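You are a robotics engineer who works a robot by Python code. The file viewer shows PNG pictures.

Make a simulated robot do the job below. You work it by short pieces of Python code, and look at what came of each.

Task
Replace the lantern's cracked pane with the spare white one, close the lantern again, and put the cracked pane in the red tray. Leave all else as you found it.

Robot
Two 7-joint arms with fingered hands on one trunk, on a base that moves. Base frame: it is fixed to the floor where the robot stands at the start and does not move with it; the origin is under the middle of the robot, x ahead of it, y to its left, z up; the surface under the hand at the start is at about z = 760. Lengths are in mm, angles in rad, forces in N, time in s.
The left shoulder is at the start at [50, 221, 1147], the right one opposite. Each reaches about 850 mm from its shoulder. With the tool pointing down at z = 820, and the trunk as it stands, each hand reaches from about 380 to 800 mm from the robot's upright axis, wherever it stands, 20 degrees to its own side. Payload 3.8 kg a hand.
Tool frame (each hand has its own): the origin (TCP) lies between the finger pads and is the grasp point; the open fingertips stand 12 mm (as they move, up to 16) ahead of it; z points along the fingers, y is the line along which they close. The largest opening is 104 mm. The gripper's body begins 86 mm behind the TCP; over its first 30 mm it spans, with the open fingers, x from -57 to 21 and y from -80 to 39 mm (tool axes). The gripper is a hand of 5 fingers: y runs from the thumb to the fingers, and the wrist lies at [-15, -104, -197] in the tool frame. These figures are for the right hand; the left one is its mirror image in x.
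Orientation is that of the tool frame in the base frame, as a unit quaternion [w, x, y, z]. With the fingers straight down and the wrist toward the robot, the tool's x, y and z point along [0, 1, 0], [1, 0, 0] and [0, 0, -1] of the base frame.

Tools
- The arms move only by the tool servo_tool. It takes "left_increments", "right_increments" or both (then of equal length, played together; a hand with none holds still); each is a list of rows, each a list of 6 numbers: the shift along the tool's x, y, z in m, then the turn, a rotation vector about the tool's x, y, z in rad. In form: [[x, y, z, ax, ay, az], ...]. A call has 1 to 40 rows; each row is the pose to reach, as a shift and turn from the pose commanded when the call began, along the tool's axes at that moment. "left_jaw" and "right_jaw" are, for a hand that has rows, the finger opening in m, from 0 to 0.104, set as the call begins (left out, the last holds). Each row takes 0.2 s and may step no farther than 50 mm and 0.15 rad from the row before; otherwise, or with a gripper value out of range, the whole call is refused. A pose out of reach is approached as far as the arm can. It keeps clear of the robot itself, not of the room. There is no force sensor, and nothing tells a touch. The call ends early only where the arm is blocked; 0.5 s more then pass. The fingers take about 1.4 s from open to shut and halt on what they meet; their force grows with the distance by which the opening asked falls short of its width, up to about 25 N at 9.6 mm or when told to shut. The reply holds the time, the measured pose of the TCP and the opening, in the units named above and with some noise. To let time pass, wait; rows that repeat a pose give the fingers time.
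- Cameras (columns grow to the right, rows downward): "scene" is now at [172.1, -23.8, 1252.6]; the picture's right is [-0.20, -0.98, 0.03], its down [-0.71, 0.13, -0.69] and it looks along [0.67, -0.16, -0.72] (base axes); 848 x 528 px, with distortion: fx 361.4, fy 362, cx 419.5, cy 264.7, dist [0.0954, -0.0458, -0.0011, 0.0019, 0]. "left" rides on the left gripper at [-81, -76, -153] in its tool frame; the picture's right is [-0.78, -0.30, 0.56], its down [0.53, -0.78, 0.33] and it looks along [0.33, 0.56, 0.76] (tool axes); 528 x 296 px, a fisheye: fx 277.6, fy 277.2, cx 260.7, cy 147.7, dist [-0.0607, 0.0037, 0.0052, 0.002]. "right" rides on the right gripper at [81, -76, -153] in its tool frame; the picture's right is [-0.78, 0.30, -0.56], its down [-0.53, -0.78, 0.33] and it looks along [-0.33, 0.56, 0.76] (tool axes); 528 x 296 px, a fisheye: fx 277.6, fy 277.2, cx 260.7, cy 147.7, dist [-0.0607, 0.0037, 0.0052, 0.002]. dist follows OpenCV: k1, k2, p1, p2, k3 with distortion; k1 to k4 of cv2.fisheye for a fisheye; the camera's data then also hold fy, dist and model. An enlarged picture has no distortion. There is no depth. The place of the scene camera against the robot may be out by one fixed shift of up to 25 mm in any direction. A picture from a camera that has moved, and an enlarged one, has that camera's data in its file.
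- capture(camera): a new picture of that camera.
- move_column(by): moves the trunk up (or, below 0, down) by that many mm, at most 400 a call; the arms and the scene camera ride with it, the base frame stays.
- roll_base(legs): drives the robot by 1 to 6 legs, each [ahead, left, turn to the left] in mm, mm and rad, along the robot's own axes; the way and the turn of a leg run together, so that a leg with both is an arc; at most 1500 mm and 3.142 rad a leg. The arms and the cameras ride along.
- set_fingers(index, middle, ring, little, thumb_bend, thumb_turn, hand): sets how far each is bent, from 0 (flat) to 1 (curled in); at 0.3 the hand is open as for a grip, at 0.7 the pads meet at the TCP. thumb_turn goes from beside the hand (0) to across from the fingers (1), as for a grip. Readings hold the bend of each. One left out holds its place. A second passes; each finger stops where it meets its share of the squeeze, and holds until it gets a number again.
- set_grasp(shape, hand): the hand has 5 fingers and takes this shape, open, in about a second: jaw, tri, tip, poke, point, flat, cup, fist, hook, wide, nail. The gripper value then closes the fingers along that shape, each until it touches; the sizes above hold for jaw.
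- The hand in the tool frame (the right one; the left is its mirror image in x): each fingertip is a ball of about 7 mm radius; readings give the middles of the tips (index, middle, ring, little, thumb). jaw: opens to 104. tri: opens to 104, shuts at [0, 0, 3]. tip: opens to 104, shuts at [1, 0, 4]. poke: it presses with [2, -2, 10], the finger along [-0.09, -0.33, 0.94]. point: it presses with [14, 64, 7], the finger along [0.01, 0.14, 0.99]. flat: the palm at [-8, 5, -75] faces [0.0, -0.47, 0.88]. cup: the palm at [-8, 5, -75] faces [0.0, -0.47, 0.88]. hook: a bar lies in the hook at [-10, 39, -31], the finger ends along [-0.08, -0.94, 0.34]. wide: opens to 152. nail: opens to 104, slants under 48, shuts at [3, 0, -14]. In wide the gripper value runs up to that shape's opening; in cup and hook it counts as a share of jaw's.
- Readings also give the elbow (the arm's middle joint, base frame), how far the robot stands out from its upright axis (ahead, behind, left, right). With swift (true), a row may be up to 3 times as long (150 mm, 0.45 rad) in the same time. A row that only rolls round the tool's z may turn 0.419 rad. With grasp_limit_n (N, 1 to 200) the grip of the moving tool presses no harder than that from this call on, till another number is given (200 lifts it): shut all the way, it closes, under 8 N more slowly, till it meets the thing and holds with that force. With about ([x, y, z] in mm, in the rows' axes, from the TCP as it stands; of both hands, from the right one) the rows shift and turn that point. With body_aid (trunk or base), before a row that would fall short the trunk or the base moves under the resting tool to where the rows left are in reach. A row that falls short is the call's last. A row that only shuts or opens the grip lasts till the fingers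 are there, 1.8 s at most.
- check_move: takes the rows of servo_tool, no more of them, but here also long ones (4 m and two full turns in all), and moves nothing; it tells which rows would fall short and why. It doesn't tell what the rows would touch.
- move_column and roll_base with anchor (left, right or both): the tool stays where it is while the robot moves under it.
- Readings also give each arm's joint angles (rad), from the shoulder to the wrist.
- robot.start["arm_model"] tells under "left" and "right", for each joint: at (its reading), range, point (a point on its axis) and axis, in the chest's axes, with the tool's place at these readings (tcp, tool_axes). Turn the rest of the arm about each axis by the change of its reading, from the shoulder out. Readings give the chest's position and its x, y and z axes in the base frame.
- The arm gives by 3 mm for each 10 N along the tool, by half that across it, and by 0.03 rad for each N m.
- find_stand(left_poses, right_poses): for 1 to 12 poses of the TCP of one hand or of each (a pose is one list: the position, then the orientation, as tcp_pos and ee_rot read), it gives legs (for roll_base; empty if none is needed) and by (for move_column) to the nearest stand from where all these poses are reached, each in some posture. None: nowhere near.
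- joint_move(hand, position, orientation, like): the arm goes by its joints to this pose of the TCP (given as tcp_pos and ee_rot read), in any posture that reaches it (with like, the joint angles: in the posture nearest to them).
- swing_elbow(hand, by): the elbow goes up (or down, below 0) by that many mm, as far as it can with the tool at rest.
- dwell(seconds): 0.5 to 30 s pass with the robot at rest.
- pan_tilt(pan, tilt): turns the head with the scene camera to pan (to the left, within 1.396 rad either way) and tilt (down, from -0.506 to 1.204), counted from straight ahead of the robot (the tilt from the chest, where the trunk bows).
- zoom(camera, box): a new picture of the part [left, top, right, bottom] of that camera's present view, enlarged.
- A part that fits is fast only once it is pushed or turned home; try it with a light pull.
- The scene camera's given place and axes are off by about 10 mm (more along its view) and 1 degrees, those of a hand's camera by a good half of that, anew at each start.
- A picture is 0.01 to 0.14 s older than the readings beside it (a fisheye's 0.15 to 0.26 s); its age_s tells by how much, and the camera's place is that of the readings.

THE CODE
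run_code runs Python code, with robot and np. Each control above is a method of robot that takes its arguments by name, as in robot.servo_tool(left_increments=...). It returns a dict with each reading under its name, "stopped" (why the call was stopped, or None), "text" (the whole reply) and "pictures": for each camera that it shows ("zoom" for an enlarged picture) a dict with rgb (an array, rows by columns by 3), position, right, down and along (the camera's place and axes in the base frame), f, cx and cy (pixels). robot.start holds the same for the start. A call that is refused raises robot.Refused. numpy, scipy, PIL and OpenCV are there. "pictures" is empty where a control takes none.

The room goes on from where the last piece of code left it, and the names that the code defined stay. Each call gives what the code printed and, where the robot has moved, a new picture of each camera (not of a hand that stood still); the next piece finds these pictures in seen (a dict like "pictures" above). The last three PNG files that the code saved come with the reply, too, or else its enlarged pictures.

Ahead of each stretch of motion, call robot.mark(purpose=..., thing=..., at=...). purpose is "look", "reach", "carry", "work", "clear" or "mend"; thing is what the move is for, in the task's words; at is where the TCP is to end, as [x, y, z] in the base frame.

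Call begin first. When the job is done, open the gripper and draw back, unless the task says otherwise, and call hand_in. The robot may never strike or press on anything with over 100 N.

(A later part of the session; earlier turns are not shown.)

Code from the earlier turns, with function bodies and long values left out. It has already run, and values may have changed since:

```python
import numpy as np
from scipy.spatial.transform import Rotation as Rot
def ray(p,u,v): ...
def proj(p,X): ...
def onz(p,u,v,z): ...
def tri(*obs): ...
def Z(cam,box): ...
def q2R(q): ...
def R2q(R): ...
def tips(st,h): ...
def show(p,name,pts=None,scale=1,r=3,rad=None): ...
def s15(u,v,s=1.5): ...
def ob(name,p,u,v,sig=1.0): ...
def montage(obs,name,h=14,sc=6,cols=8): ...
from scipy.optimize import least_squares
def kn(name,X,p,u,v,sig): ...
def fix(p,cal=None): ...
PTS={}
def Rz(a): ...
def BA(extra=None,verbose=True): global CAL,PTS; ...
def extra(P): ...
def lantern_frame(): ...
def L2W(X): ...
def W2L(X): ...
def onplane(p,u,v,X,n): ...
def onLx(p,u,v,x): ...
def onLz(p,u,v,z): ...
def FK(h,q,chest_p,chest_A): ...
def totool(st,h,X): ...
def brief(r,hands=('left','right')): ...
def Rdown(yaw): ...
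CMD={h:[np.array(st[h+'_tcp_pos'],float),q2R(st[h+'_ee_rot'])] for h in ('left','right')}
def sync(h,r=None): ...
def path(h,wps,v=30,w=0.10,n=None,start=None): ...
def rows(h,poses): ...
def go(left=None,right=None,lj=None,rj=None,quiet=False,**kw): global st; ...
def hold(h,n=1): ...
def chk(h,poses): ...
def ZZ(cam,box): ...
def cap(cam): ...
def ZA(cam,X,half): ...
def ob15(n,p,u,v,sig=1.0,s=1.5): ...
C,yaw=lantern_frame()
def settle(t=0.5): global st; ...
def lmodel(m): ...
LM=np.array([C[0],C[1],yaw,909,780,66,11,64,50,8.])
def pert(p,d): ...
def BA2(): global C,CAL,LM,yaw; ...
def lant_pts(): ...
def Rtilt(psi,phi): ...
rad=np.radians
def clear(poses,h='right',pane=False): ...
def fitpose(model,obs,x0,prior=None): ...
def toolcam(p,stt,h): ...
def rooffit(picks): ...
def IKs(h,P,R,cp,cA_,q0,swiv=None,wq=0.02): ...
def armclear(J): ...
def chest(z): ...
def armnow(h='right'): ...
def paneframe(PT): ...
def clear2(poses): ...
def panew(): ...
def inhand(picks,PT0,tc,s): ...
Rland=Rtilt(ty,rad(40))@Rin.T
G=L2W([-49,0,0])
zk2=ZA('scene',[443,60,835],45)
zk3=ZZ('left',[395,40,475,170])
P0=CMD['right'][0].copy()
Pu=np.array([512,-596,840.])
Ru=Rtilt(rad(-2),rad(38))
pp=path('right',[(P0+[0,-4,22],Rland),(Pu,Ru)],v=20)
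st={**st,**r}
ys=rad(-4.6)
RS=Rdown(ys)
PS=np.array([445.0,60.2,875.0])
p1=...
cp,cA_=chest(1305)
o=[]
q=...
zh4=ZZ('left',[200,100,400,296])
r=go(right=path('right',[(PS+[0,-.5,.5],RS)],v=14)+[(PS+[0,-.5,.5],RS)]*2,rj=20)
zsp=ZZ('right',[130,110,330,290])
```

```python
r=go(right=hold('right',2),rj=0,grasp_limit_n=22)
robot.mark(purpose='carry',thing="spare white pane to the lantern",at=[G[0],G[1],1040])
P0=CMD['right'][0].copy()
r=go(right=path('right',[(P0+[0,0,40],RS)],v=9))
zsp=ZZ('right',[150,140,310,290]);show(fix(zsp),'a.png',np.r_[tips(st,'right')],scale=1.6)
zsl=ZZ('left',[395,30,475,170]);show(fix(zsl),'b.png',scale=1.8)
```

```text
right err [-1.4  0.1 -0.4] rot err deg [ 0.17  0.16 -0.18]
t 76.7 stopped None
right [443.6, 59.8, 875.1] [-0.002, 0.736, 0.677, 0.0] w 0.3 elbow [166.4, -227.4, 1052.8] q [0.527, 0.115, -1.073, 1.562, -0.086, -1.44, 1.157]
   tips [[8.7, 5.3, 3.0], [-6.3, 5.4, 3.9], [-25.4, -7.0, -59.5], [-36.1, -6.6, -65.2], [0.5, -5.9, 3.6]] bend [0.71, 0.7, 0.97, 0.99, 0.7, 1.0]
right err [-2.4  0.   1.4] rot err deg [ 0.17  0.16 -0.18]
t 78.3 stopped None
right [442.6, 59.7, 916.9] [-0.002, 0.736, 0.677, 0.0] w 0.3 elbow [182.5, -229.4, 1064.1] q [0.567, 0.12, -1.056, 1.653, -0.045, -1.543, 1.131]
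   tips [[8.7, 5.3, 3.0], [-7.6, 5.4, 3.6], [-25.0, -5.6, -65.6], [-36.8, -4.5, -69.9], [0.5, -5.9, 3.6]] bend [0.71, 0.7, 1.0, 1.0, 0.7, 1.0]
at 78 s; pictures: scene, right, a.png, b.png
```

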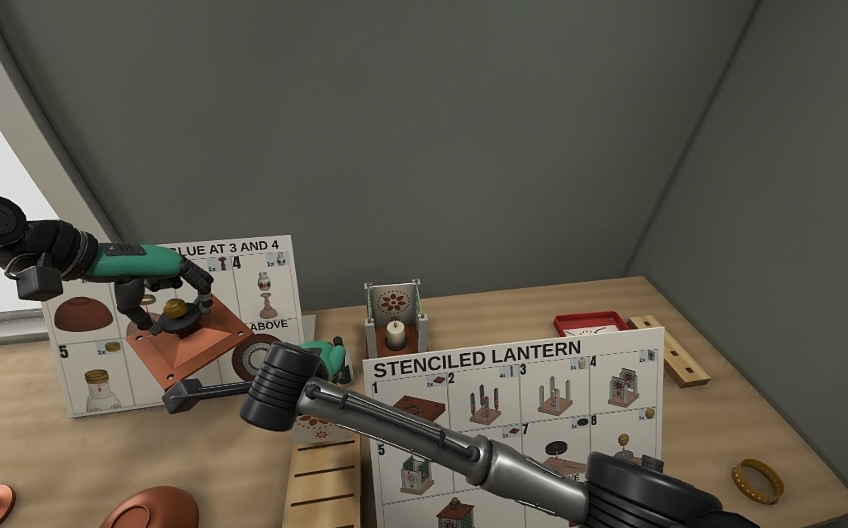

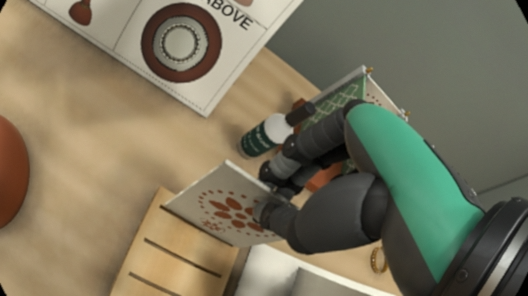

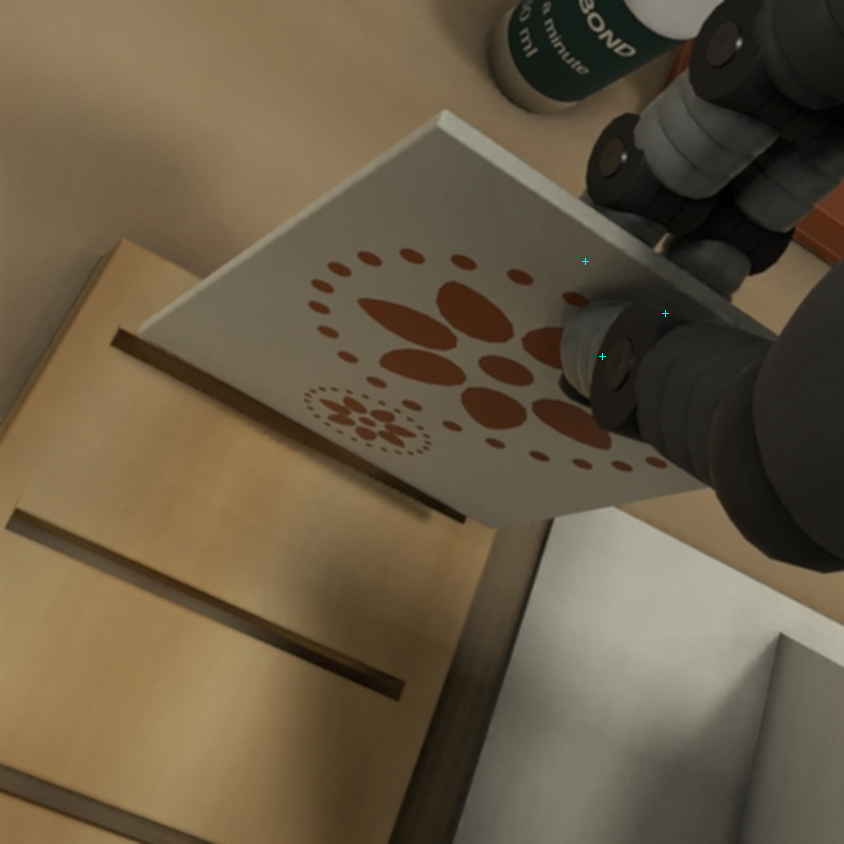

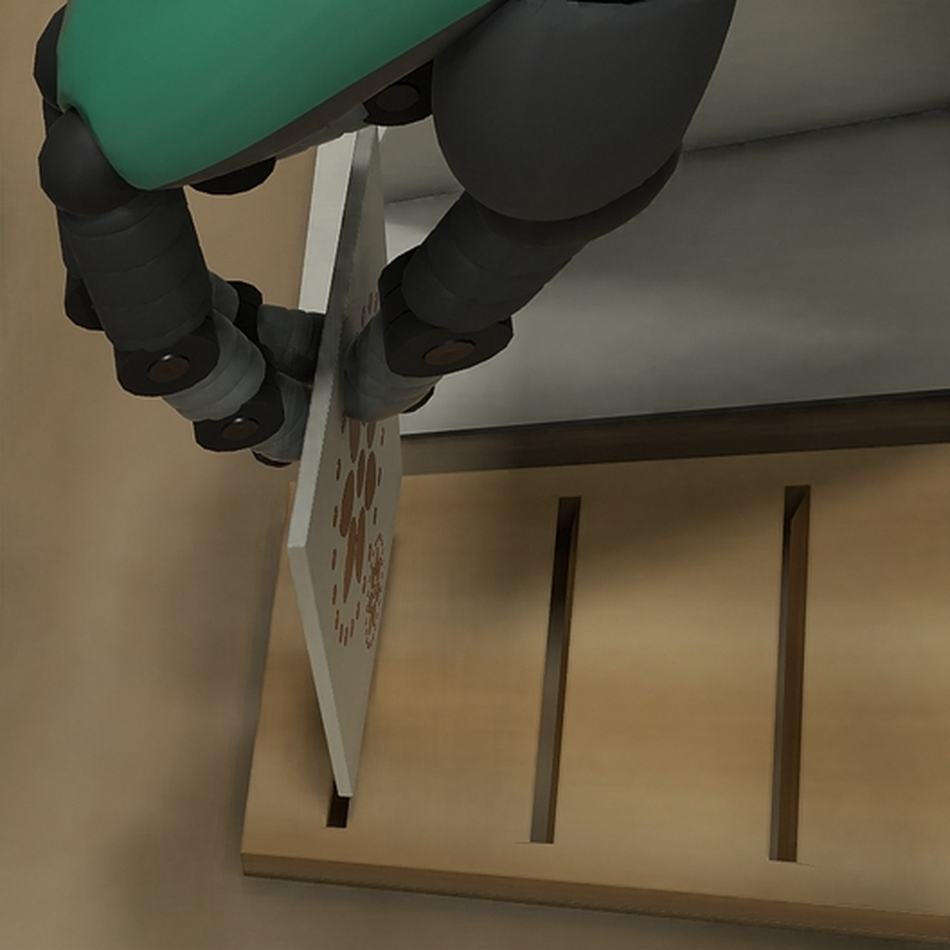

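```python
QM=np.array([[45,0,0],[-45,0,0],[45,0,123],[-45,0,123]],float)  # front face TL,TR,BL,BR in tool-like axes
def panefit(obs,x0=None):
    Rt=q2R(st['right_ee_rot']);Pt=np.array(st['right_tcp_pos'])
    oo=[(i,toolcam(p,st,'right'),*s15(u,v,s),sg) for i,p,u,v,s,sg in obs]
    x,e=fitpose(QM,oo,np.array([0,-1.5,-14,0,0,0.]) if x0 is None else x0)
    R=Rot.from_rotvec(x[3:]).as_matrix();print('in hand',x[:3],np.degrees(x[3:]),'rms',round(e,2));return x,R
xq,Rq=panefit([(0,zsp,438,126,1.6,1),(2,zsp,139,331,1.6,1),(3,zsp,497,529,1.6,1),(0,zsl,305,547,1.8,4),(2,zsl,351,796,1.8,4),(3,zsl,401,468,1.8,4)])
_=panefit([(0,zsp,438,126,1.6,1),(2,zsp,139,331,1.6,1),(3,zsp,497,529,1.6,1)])
def target(xq,Rq,zb,dx=0,dy=0,dyaw=0):
    R=Rdown(yaw+dyaw)@Rq.T
    b=xq[:3]+Rq@[0,1.5,123]
    return L2W([-50+dx,dy,zb])-R@b,R
Pt_,Rt_=target(xq,Rq,934);print(Pt_)
p1=path('right',[([468,62,985],RS),([522,35,1042],Rt_),(Pt_+[0,0,2],Rt_)],v=16)
p1=path('right',[(p1[0][0],p1[0][1])],n=2)+p1[1:]
print(len(p1),clear(p1,pane=True),chk('right',p1))
```

```text
in hand [ -1.15   0.15 -14.9 ] [3.36 0.24 1.25] rms 0.68
in hand [ -1.1   -0.   -15.24] [3.3  0.24 1.23] rms 0.0
[ 576.69  -85.58 1042.11]
21 [('palm', (23, 0)), ('base', (36, 0)), ('lit', (41, 4)), ('kn', (48, 2)), ('p-45-11', (59, 6))] every row is in reach
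right fingertips at the last pose, as now bent (base frame): [[581.0, -76.0, 1042.0], [580.0, -93.0, 1041.0], [565.0, -109.0, 1110.0], [564.0, -121.0, 1115.0], [568.0, -85.0, 1041.0]]
at 78 s; pictures: scene
```

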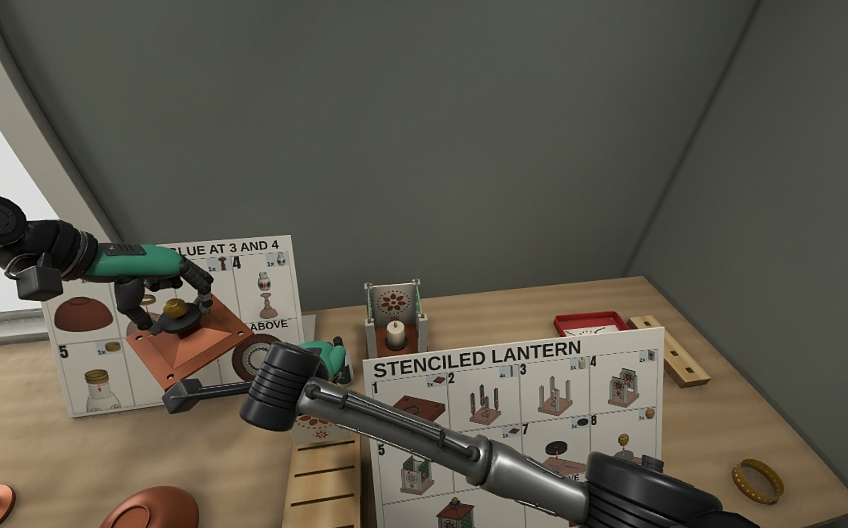

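```python
Pt_,Rt_=target(xq,Rq,942)
p1=path('right',[([468,62,988],RS),([520,28,1054],Rt_),([560,-55,1056],Rt_),(Pt_,Rt_)],v=16)
p1=path('right',[(p1[0][0],p1[0][1])],n=2)+p1[1:]
r=go(right=p1+[p1[-1]]*2);armnow()
def panepts(x,R): return np.array(st['right_tcp_pos'])+(x[:3]+QM@R.T)@q2R(st['right_ee_rot']).T
def looks():
    global a_s,a_r,a_l
    pts=np.r_[lant_pts(),panepts(xq,Rq)]
    a_s=ZA('scene',L2W([-50,0,925]),30);show(fix(a_s),'a.png',pts,scale=1.5,r=2)
    a_r=ZZ('right',[150,160,262,272]);show(fix(a_r),'b.png',pts,scale=2,r=2)
    a_l=ZZ('left',[290,0,360,45]);show(fix(a_l),'c.png',pts,scale=2,r=2)
looks()
b_s=ZA('scene',L2W([-50,0,985]),50);b_r=ZZ('right',[150,140,310,290])
```

```text
right err [-2.19  0.48  0.79] rot err deg [-0.26  0.44  0.12]
t 82.9 stopped None
right [574.5, -85.1, 1050.9] [0.022, 0.728, 0.685, 0.014] w 0.3 elbow [230.8, -298.4, 1124.0] q [0.822, 0.342, -0.744, 1.644, 0.291, -1.522, 0.77]
   tips [[8.7, 5.3, 3.0], [-9.3, 5.3, 3.8], [-25.0, -5.6, -65.6], [-36.8, -4.5, -69.9], [0.5, -5.9, 3.6]] bend [0.71, 0.71, 1.0, 1.0, 0.7, 1.0]
elbow [ 232.92 -300.04 1122.97] wrist [ 458.82  -91.81 1241.61] clear 116
at 83 s; pictures: scene, right, a.png, b.png, c.png
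```

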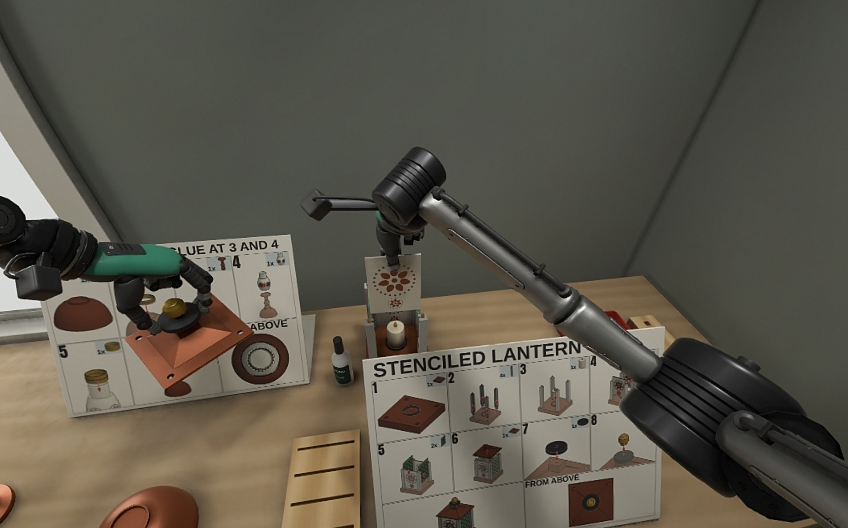

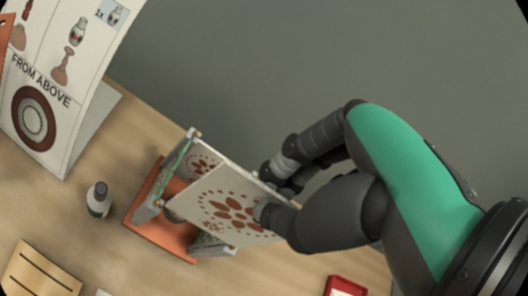

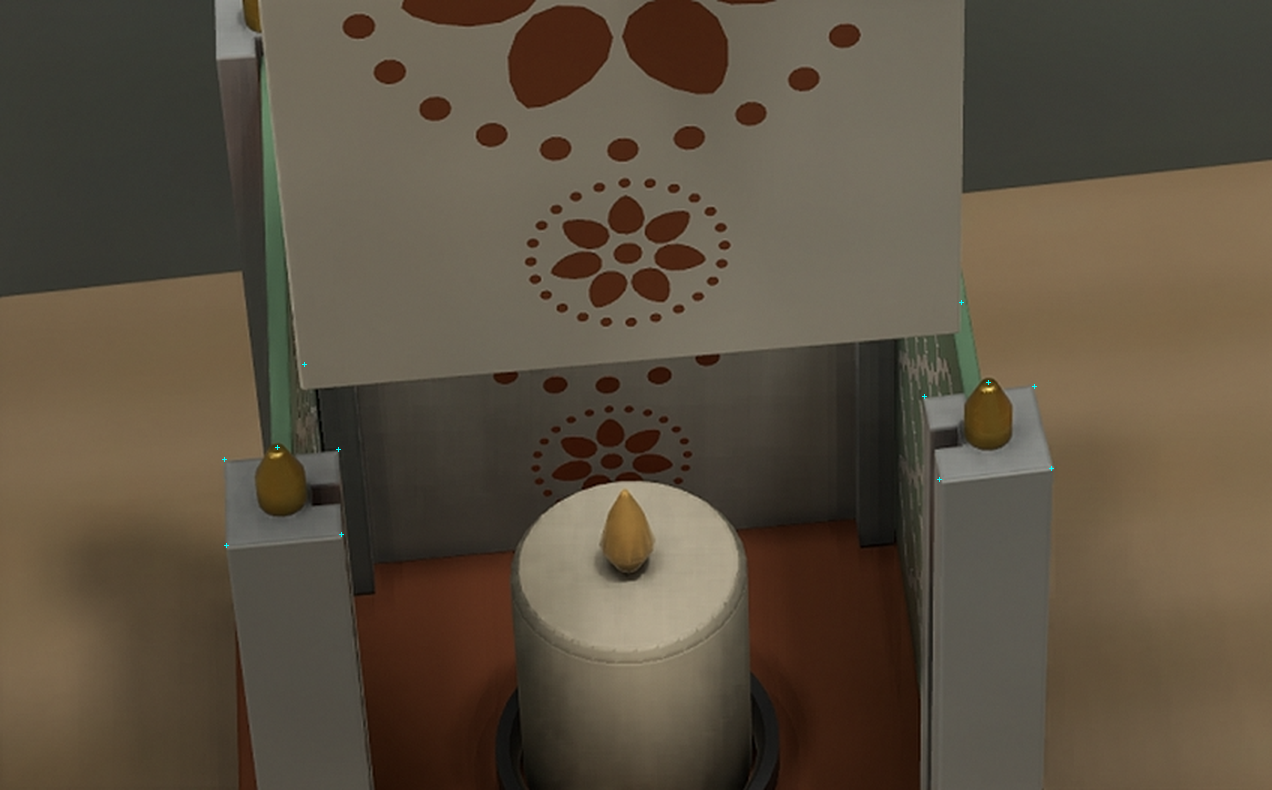

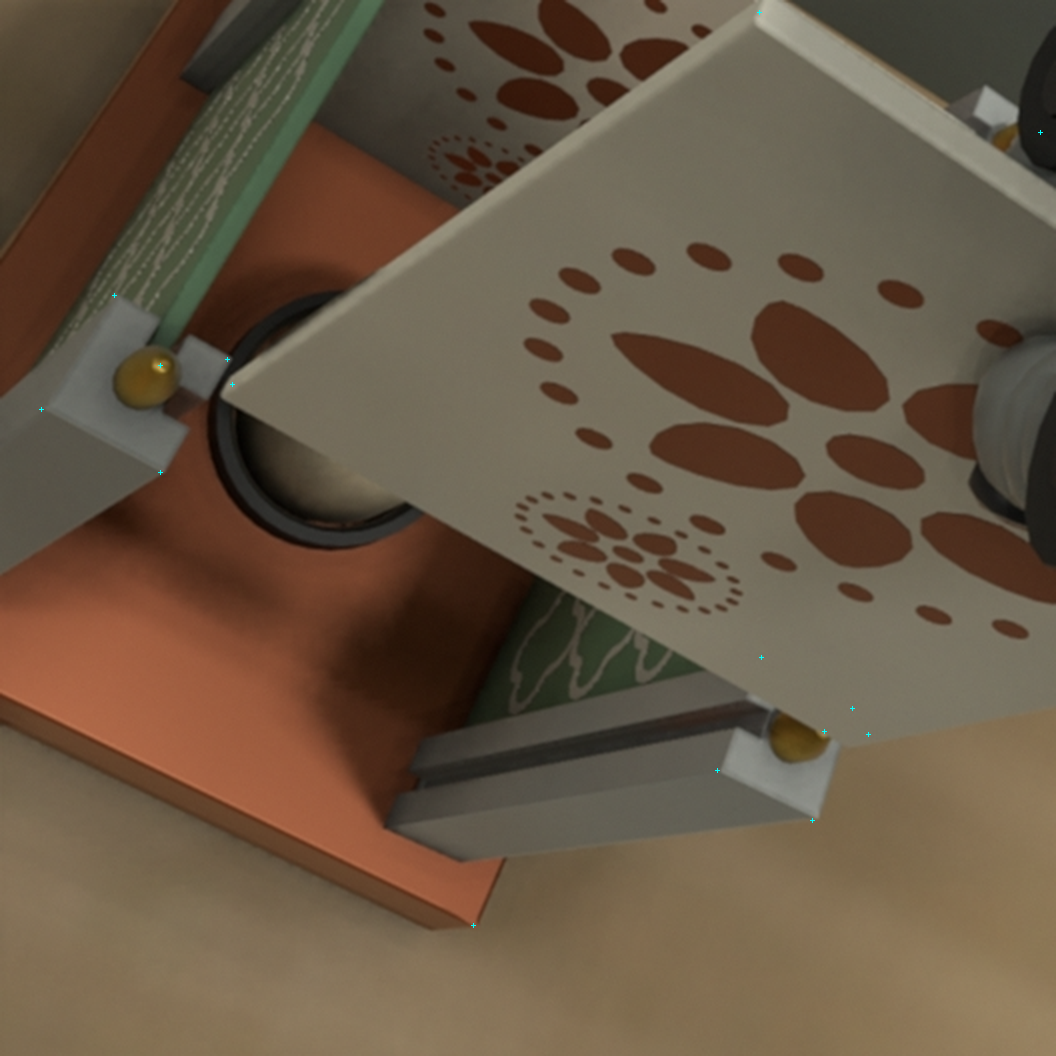

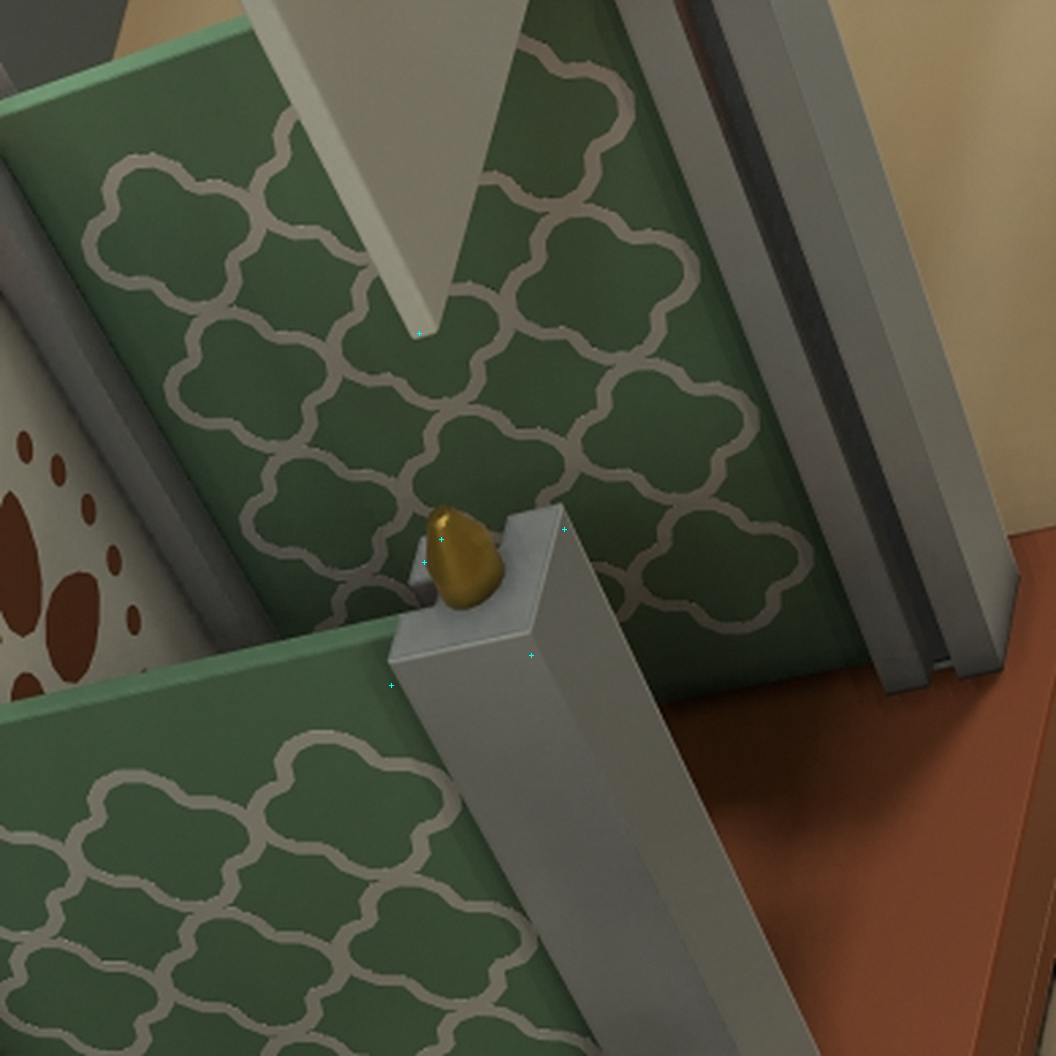

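```python
def register(p,picks,s):
    f=fix(p);X=np.array([PTS[k] for k in picks]);U=np.array([s15(*uv,s) for uv in picks.values()])
    def res(d): return np.r_[((proj(pert(f,d),X)-U)/1.0).ravel(),d/[1,1,1,.003,.003,.003]]
    so=least_squares(res,np.zeros(6),x_scale=[1,1,1,.002,.002,.002])
    q=pert(f,so.x);print(p['cam'],'reg',so.x[:3],np.degrees(so.x[3:]),'rms',round(float(np.sqrt(np.mean((proj(q,X)-U)**2))),2));return q
def paneL(obs):
    R0=Rdown(yaw);M=QM@R0.T
    x,e=fitpose(M,[(i,p,*s15(u,v,s),sg) for i,p,u,v,s,sg in obs],np.r_[np.array(st['right_tcp_pos'])+[0,0,15],0,0,0])
    R=Rot.from_rotvec(x[3:]).as_matrix()@R0
    mid=x[:3]+(QM+[0,1.5,0])@R.T
    L=W2L(mid)-[-50,0,LM[3]];print('mid-plane corners rel. groove centre / post top: TL,TR,BL,BR\n',L,'rms',round(e,2))
    print('lean(deg, +: bottom away)',round(np.degrees((L[2,0]+L[3,0]-L[0,0]-L[1,0])/246),2),'yaw',round(np.degrees((L[3,0]-L[2,0])/90),2),'roll(+: left high)',round(np.degrees((L[2,2]-L[3,2])/90),2))
    return x[:3],R
fs=register(a_s,dict(pFL_bl=(226,461),pFL_br=(338,451),pFL_fl=(228,547),pFL_fr=(343,538),pFR_bl=(923,396),pFR_br=(1034,386),pFR_fl=(937,479),pFR_fr=(1051,467)),1.5)
fr=register(a_r,dict(pFL_bl=(118,294),pFL_fl=(45,408),pFL_fr=(165,471),pFL_br=(231,357),pFR_fl=(722,768),pFR_fr=(818,817),bFR=(476,925),qFR_fl=(385,827)),2)
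fl=register(a_l,dict(pFL_fr=(563,504),pFL_fl=(529,631),pFL_bl=(388,662),qFR_fl=(1001,668)),2)
Xp,Rpn=paneL([(2,fs,302,388,1.5,1),(3,fs,959,331,1.5,1),(0,fr,757,22,2,1.5),(2,fr,225,394,2,1),(3,fr,851,747,2,1.5),(2,fl,438,333,2,1)])
Rt=q2R(st['right_ee_rot']);print('in hand',totool(st,'right',Xp),np.degrees(Rot.from_matrix(Rt.T@Rpn).as_rotvec()))
show(b_s,'a.png',scale=1.5);show(b_r,'b.png',scale=1.6)
```

```text
scene reg [ 0.04 -0.19 -0.86] [-0.01  0.03  0.18] rms 0.6
right reg [-0.43  0.48 -0.  ] [0.02 0.01 0.1 ] rms 0.4
left reg [0.52 0.59 0.44] [-0.22 -0.03  0.08] rms 0.31
mid-plane corners rel. groove centre / post top: TL,TR,BL,BR
 [[ -1.58  44.52 150.86]
 [ -2.04 -45.48 150.48]
 [ -3.96  45.05  27.89]
 [ -4.42 -44.95  27.51]] rms 0.75
lean(deg, +: bottom away) -1.11 yaw -0.29 roll(+: left high) 0.24
in hand [ -1.96   0.25 -11.2 ] [4.05 0.78 1.67]
at 83 s; pictures: a.png, b.png
```

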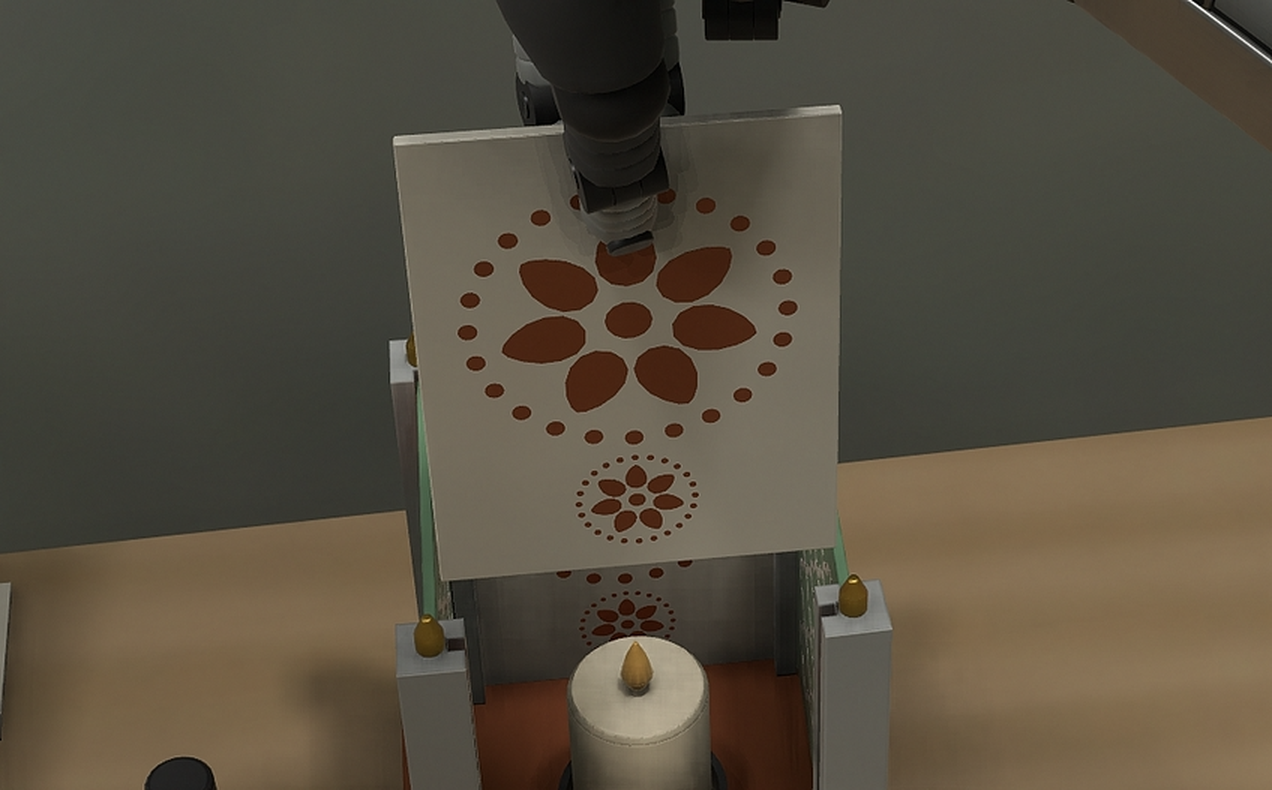

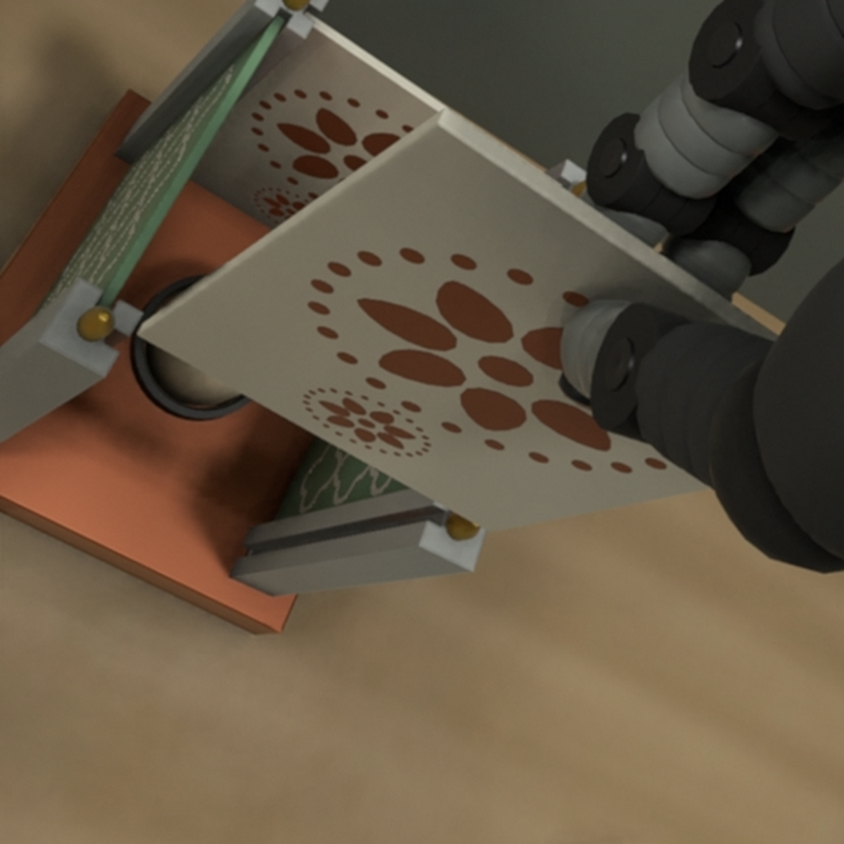

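```python
def likeview(p,q):
    o=dict(p);o.update({k:q[k] for k in ('position','right','down','along')});return o
fbs=likeview(b_s,fs)
obs=[(2,fs,302,388,1.5,1),(3,fs,959,331,1.5,1),(0,fr,757,22,2,1.5),(2,fr,225,394,2,1),(3,fr,851,747,2,1.5),(2,fl,438,333,2,1),(0,fbs,394,146,1.5,1),(1,fbs,842,114,1.5,1)]
def res(x):
    M=np.array([[x[6],0,0],[-x[6],0,0],[x[6],0,x[7]],[-x[6],0,x[7]]])@Rdown(yaw).T;R=Rot.from_rotvec(x[3:6]).as_matrix()
    return np.concatenate([(proj(p,x[:3]+R@M[i])[0]-s15(u,v,s))/sg for i,p,u,v,s,sg in obs])
so=least_squares(res,np.r_[Xp,0,0,0,45,123],x_scale=[1,1,1,.01,.01,.01,1,1]);print(so.x,so.fun)
QM=np.array([[so.x[6],0,0],[-so.x[6],0,0],[so.x[6],0,so.x[7]],[-so.x[6],0,so.x[7]]]);PHt=so.x[7]
Xp,Rpn=paneL(obs)
print('in hand',totool(st,'right',Xp),np.degrees(Rot.from_matrix(Rt.T@Rpn).as_rotvec()))
```

```text
[ 572.87  -86.29 1063.99    0.      0.01   -0.01   44.96  124.72] [ 1.26 -0.2   0.36 -0.   -0.13  0.09 -1.84  0.02 -0.27 -0.11 -0.9  -0.24
  0.33 -0.18 -0.33 -0.02]
mid-plane corners rel. groove centre / post top: TL,TR,BL,BR
 [[ -2.69  45.01 152.56]
 [ -3.4  -44.91 152.55]
 [ -3.93  45.03  27.85]
 [ -4.65 -44.88  27.84]] rms 0.63
lean(deg, +: bottom away) -0.58 yaw -0.45 roll(+: left high) 0.01
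in hand [ -1.41  -0.88 -13.14] [3.52 0.53 1.83]
at 83 s; pictures: none, as the robot has not moved
```

```python
def steer(Xp,Rpn,h,dx=0,dy=0,roll=0,gain=1):
    Rd=Rdown(yaw)@Rot.from_rotvec([0,roll,0]).as_matrix()
    b=Xp+Rpn@[0,1.5,PHt];bd=L2W([-50+dx,dy,LM[3]+h])
    dR=Rot.from_rotvec(gain*Rot.from_matrix(Rd@Rpn.T).as_rotvec()).as_matrix()
    P0,R0=CMD['right']
    return bd+dR@(P0-b),dR@R0
Pn,Rn=steer(Xp,Rpn,11.5);print(Pn-CMD['right'][0])
robot.mark(purpose='carry',thing="spare white pane into the lantern's grooves",at=[G[0],G[1],896])
r=go(right=path('right',[(Pn+[0,0,9],Rn),(Pn,Rn)],n=4)+[(Pn,Rn)]*2)
xq=np.r_[totool({'right_tcp_pos':[574.5,-85.1,1050.9],'right_ee_rot':[0.022,0.728,0.685,0.014]},'right',Xp),0,0,0];Rq=Rt.T@Rpn
looks()
```

```text
[  3.16  -0.3  -16.31]
right err [-0.65  0.48 -0.2 ] rot err deg [-0.24  0.04  0.15]
t 84.4 stopped None
right [579.2, -85.4, 1033.6] [0.028, 0.725, 0.688, 0.02] w 0.3 elbow [227.1, -302.5, 1116.9] q [0.798, 0.347, -0.757, 1.628, 0.265, -1.468, 0.771]
   tips [[8.7, 5.3, 3.0], [-9.3, 5.3, 3.8], [-25.0, -5.6, -65.6], [-36.8, -4.5, -69.9], [0.5, -5.9, 3.6]] bend [0.71, 0.71, 1.0, 1.0, 0.7, 1.0]
at 84 s; pictures: scene, right, a.png, b.png, c.png
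```

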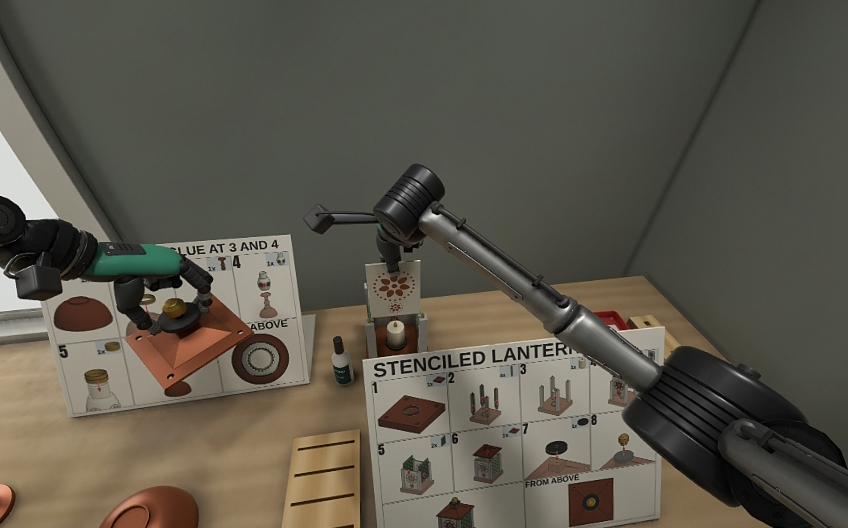

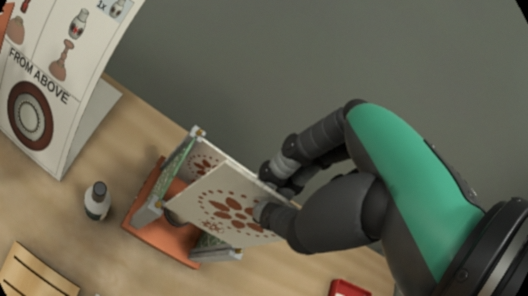

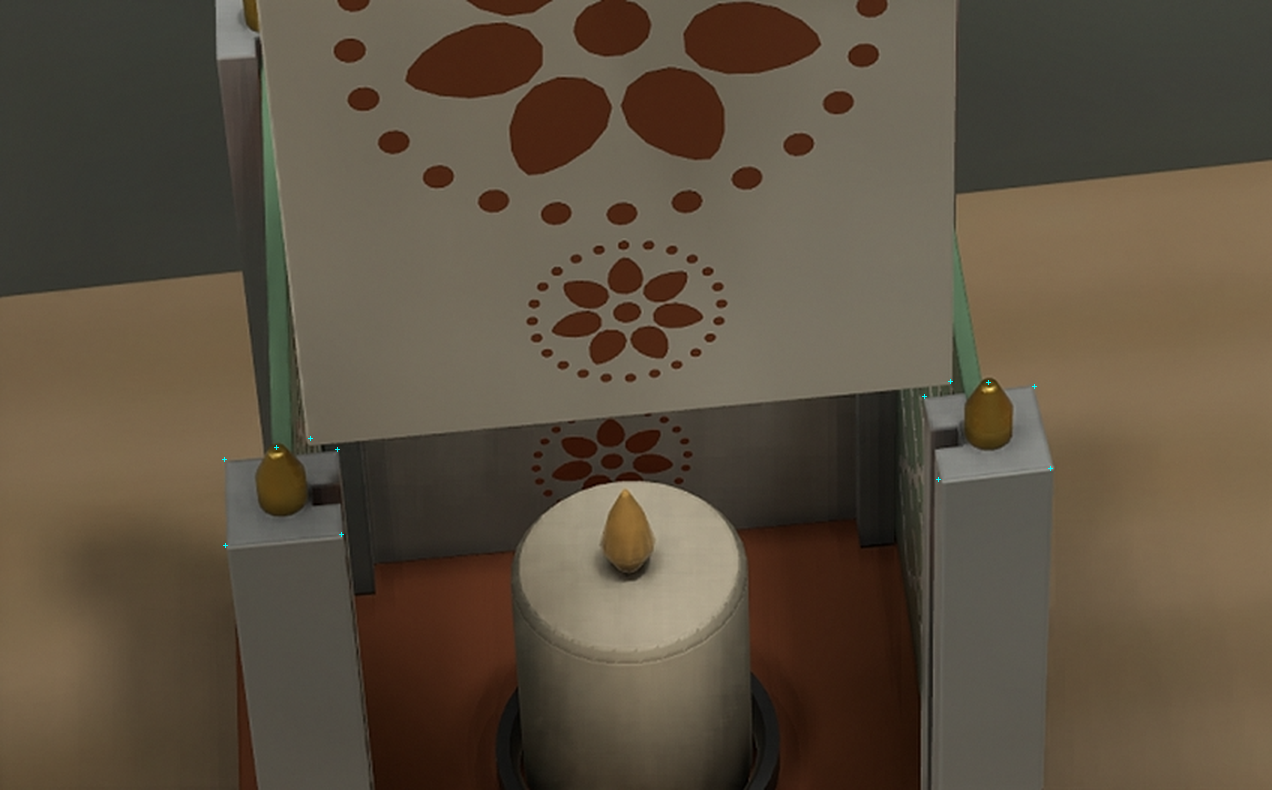

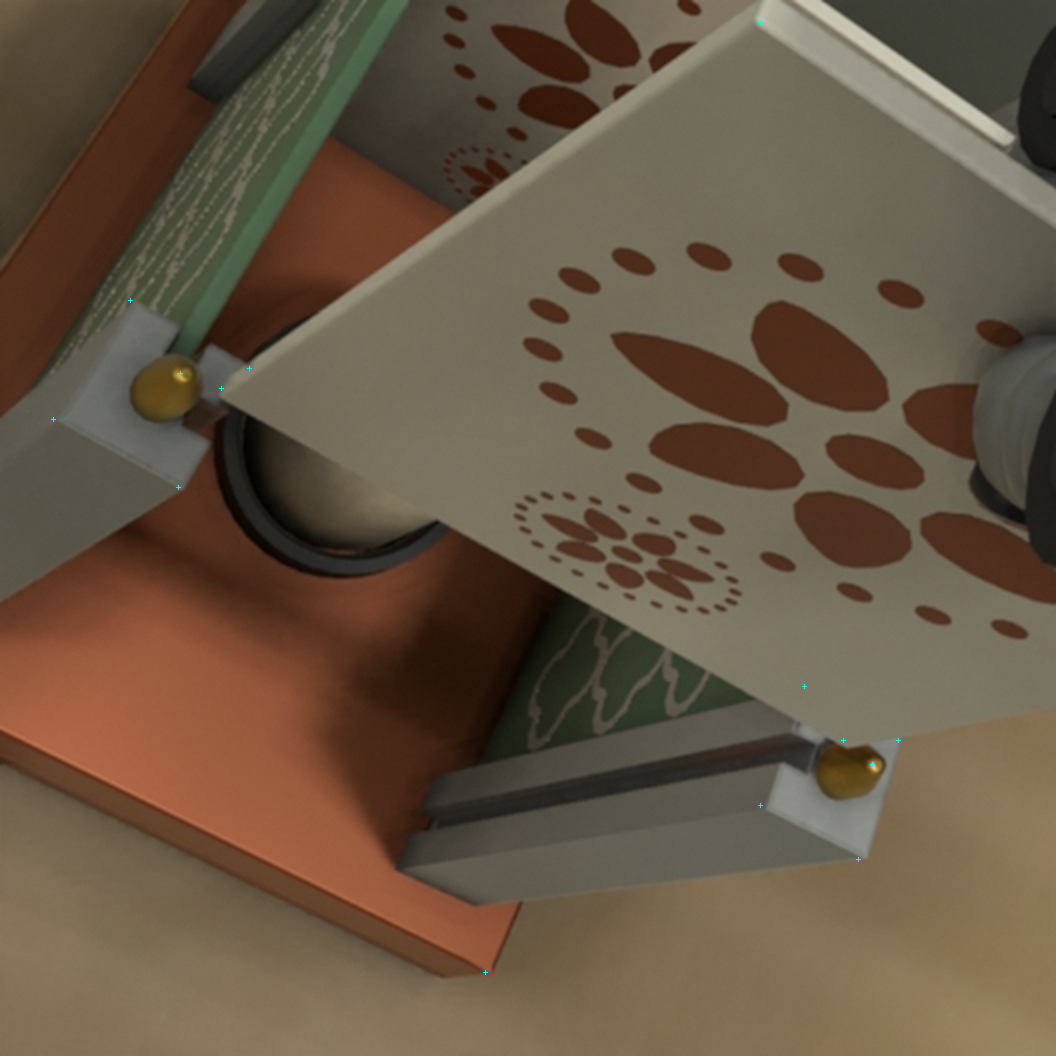

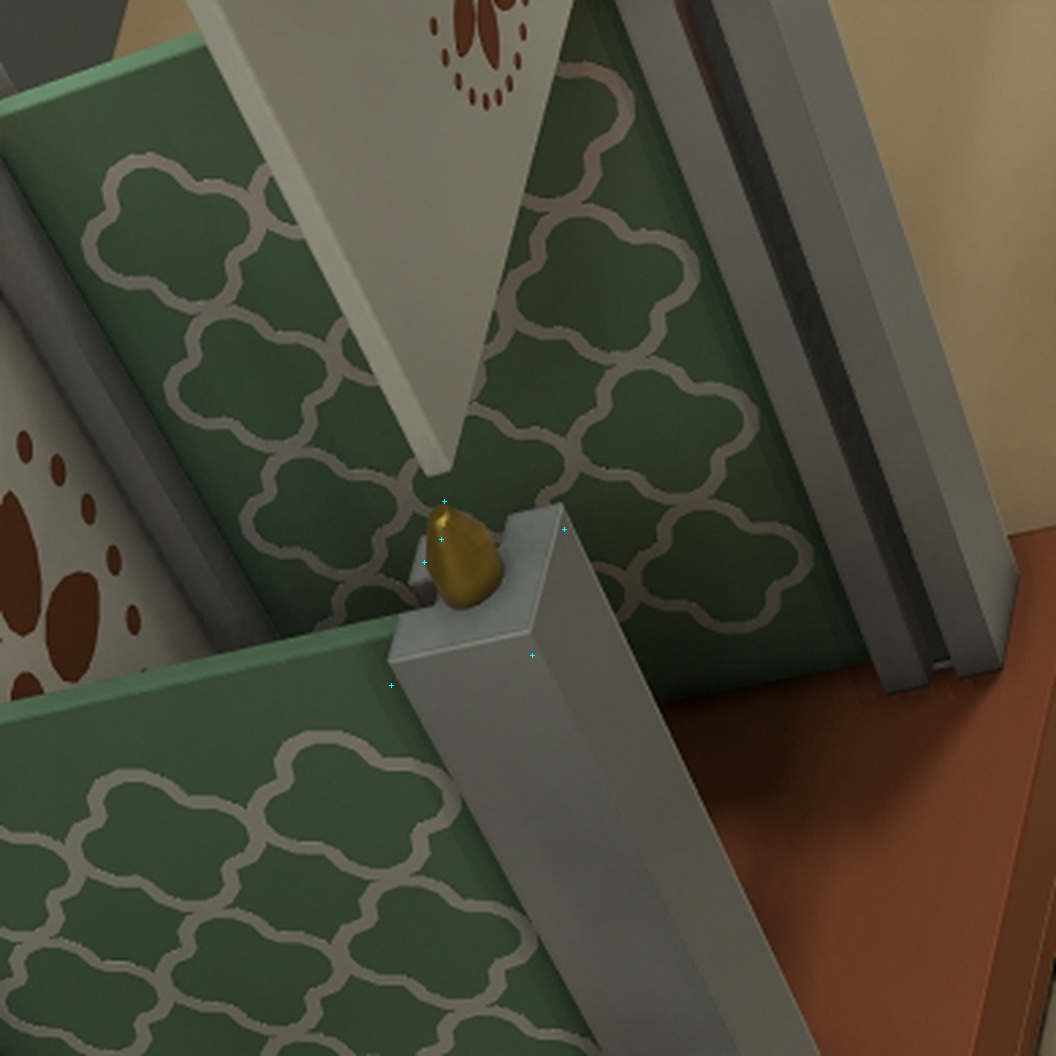

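```python
SP=dict(pFL_bl=(226,461),pFL_br=(338,451),pFL_fl=(228,547),pFL_fr=(343,538),pFR_bl=(923,396),pFR_br=(1034,386),pFR_fl=(937,479),pFR_fr=(1051,467))
LP=dict(pFL_fr=(563,504),pFL_fl=(529,631),pFL_bl=(388,662),qFR_fl=(1001,668))
fs=register(a_s,SP,1.5);fl=register(a_l,LP,2)
fr=register(a_r,dict(pFL_bl=(135,300),pFL_fl=(59,419),pFL_fr=(182,488),pFR_fl=(765,805),pFR_fr=(866,857),bFR=(490,972),qFR_fl=(397,869)),2)
RPK=[(0,757,22,2,3),(2,225,394,2,1),(3,849,747,2,1.5)]
Xp,Rpn=paneL([(2,fs,310,443,1.5,1),(3,fs,951,385,1.5,1),(2,fl,451,470,2,1)]+[(i,fr,*a) for i,*a in RPK])
def grooveL(f,uvs,s): return np.array([W2L(onz(f,*s15(u,v,s),LM[3]))-[-50,0,LM[3]] for u,v in uvs])
print('groove edges scene',grooveL(fs,[(313,485),(340,483),(314,505),(341,503),(930,429),(958,427),(933,449),(960,447)],1.5))
print('groove edges right',grooveL(fr,[(198,398),(183,423),(209,439),(780,763),(808,773),(793,729),(822,742)],2))
print('groove left',grooveL(fl,[(507,517),(502,552)],2))
```

```text
scene reg [ 0.02 -0.19 -0.87] [-0.01  0.03  0.18] rms 0.6
left reg [0.52 0.59 0.44] [-0.22 -0.03  0.08] rms 0.31
right reg [-0.13  0.29  0.27] [-0.01 -0.08  0.14] rms 0.58
mid-plane corners rel. groove centre / post top: TL,TR,BL,BR
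 [[  0.52  45.46 135.82]
 [  0.25 -44.46 135.97]
 [  1.25  45.24  11.1 ]
 [  0.99 -44.67  11.25]] rms 0.56
lean(deg, +: bottom away) 0.34 yaw -0.17 roll(+: left high) -0.1
groove edges scene [[  2.1   45.69   0.  ]
 [  2.    41.91  -0.  ]
 [ -1.65  45.67   0.  ]
 [ -1.76  41.9    0.  ]
 [  1.66 -41.94  -0.  ]
 [  1.53 -45.96   0.  ]
 [ -2.18 -41.86   0.  ]
 [ -2.29 -45.73   0.  ]]
groove edges right [[  1.76  45.77   0.  ]
 [ -1.58  45.77   0.  ]
 [ -1.74  42.24   0.  ]
 [ -2.53 -41.77   0.  ]
 [ -1.92 -46.05   0.  ]
 [  2.04 -41.84   0.  ]
 [  2.41 -46.44   0.  ]]
groove left [[-1.71 41.85  0.  ]
 [-2.2  46.47  0.  ]]
at 84 s; pictures: none, as the robot has not moved
```

```python
def nudge(dx,dy,dz,n=3,hd=2,dyaw=0,dlean=0,about=None):
    P0,R0=CMD['right'];dR=Rz(yaw)@Rot.from_rotvec([0,-rad(dlean),rad(dyaw)]).as_matrix()@Rz(-yaw)
    b=P0+R0@(xq[:3]+Rq@[0,1.5,PHt]) if about is None else about
    Pn=b+dR@(P0-b)+Rz(yaw)@[dx,dy,dz];Rn=dR@R0
    return go(right=path('right',[(Pn,Rn)],n=n)+[(Pn,Rn)]*hd)
r=nudge(-1.15,-0.25,-8.5)
looks()
```

```text
right err [ 0.12  1.83 -0.1 ] rot err deg [-0.24  0.04  0.15]
t 85.5 stopped None
right [578.8, -84.2, 1025.2] [0.028, 0.725, 0.688, 0.02] w 0.3 elbow [226.6, -300.2, 1112.5] q [0.784, 0.349, -0.761, 1.625, 0.258, -1.452, 0.777]
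   tips [[8.7, 5.3, 3.0], [-9.3, 5.3, 3.8], [-24.3, -4.5, -65.6], [-36.8, -4.5, -69.9], [0.5, -5.9, 3.6]] bend [0.71, 0.71, 1.0, 1.0, 0.7, 1.0]
at 86 s; pictures: scene, right, a.png, b.png, c.png
```

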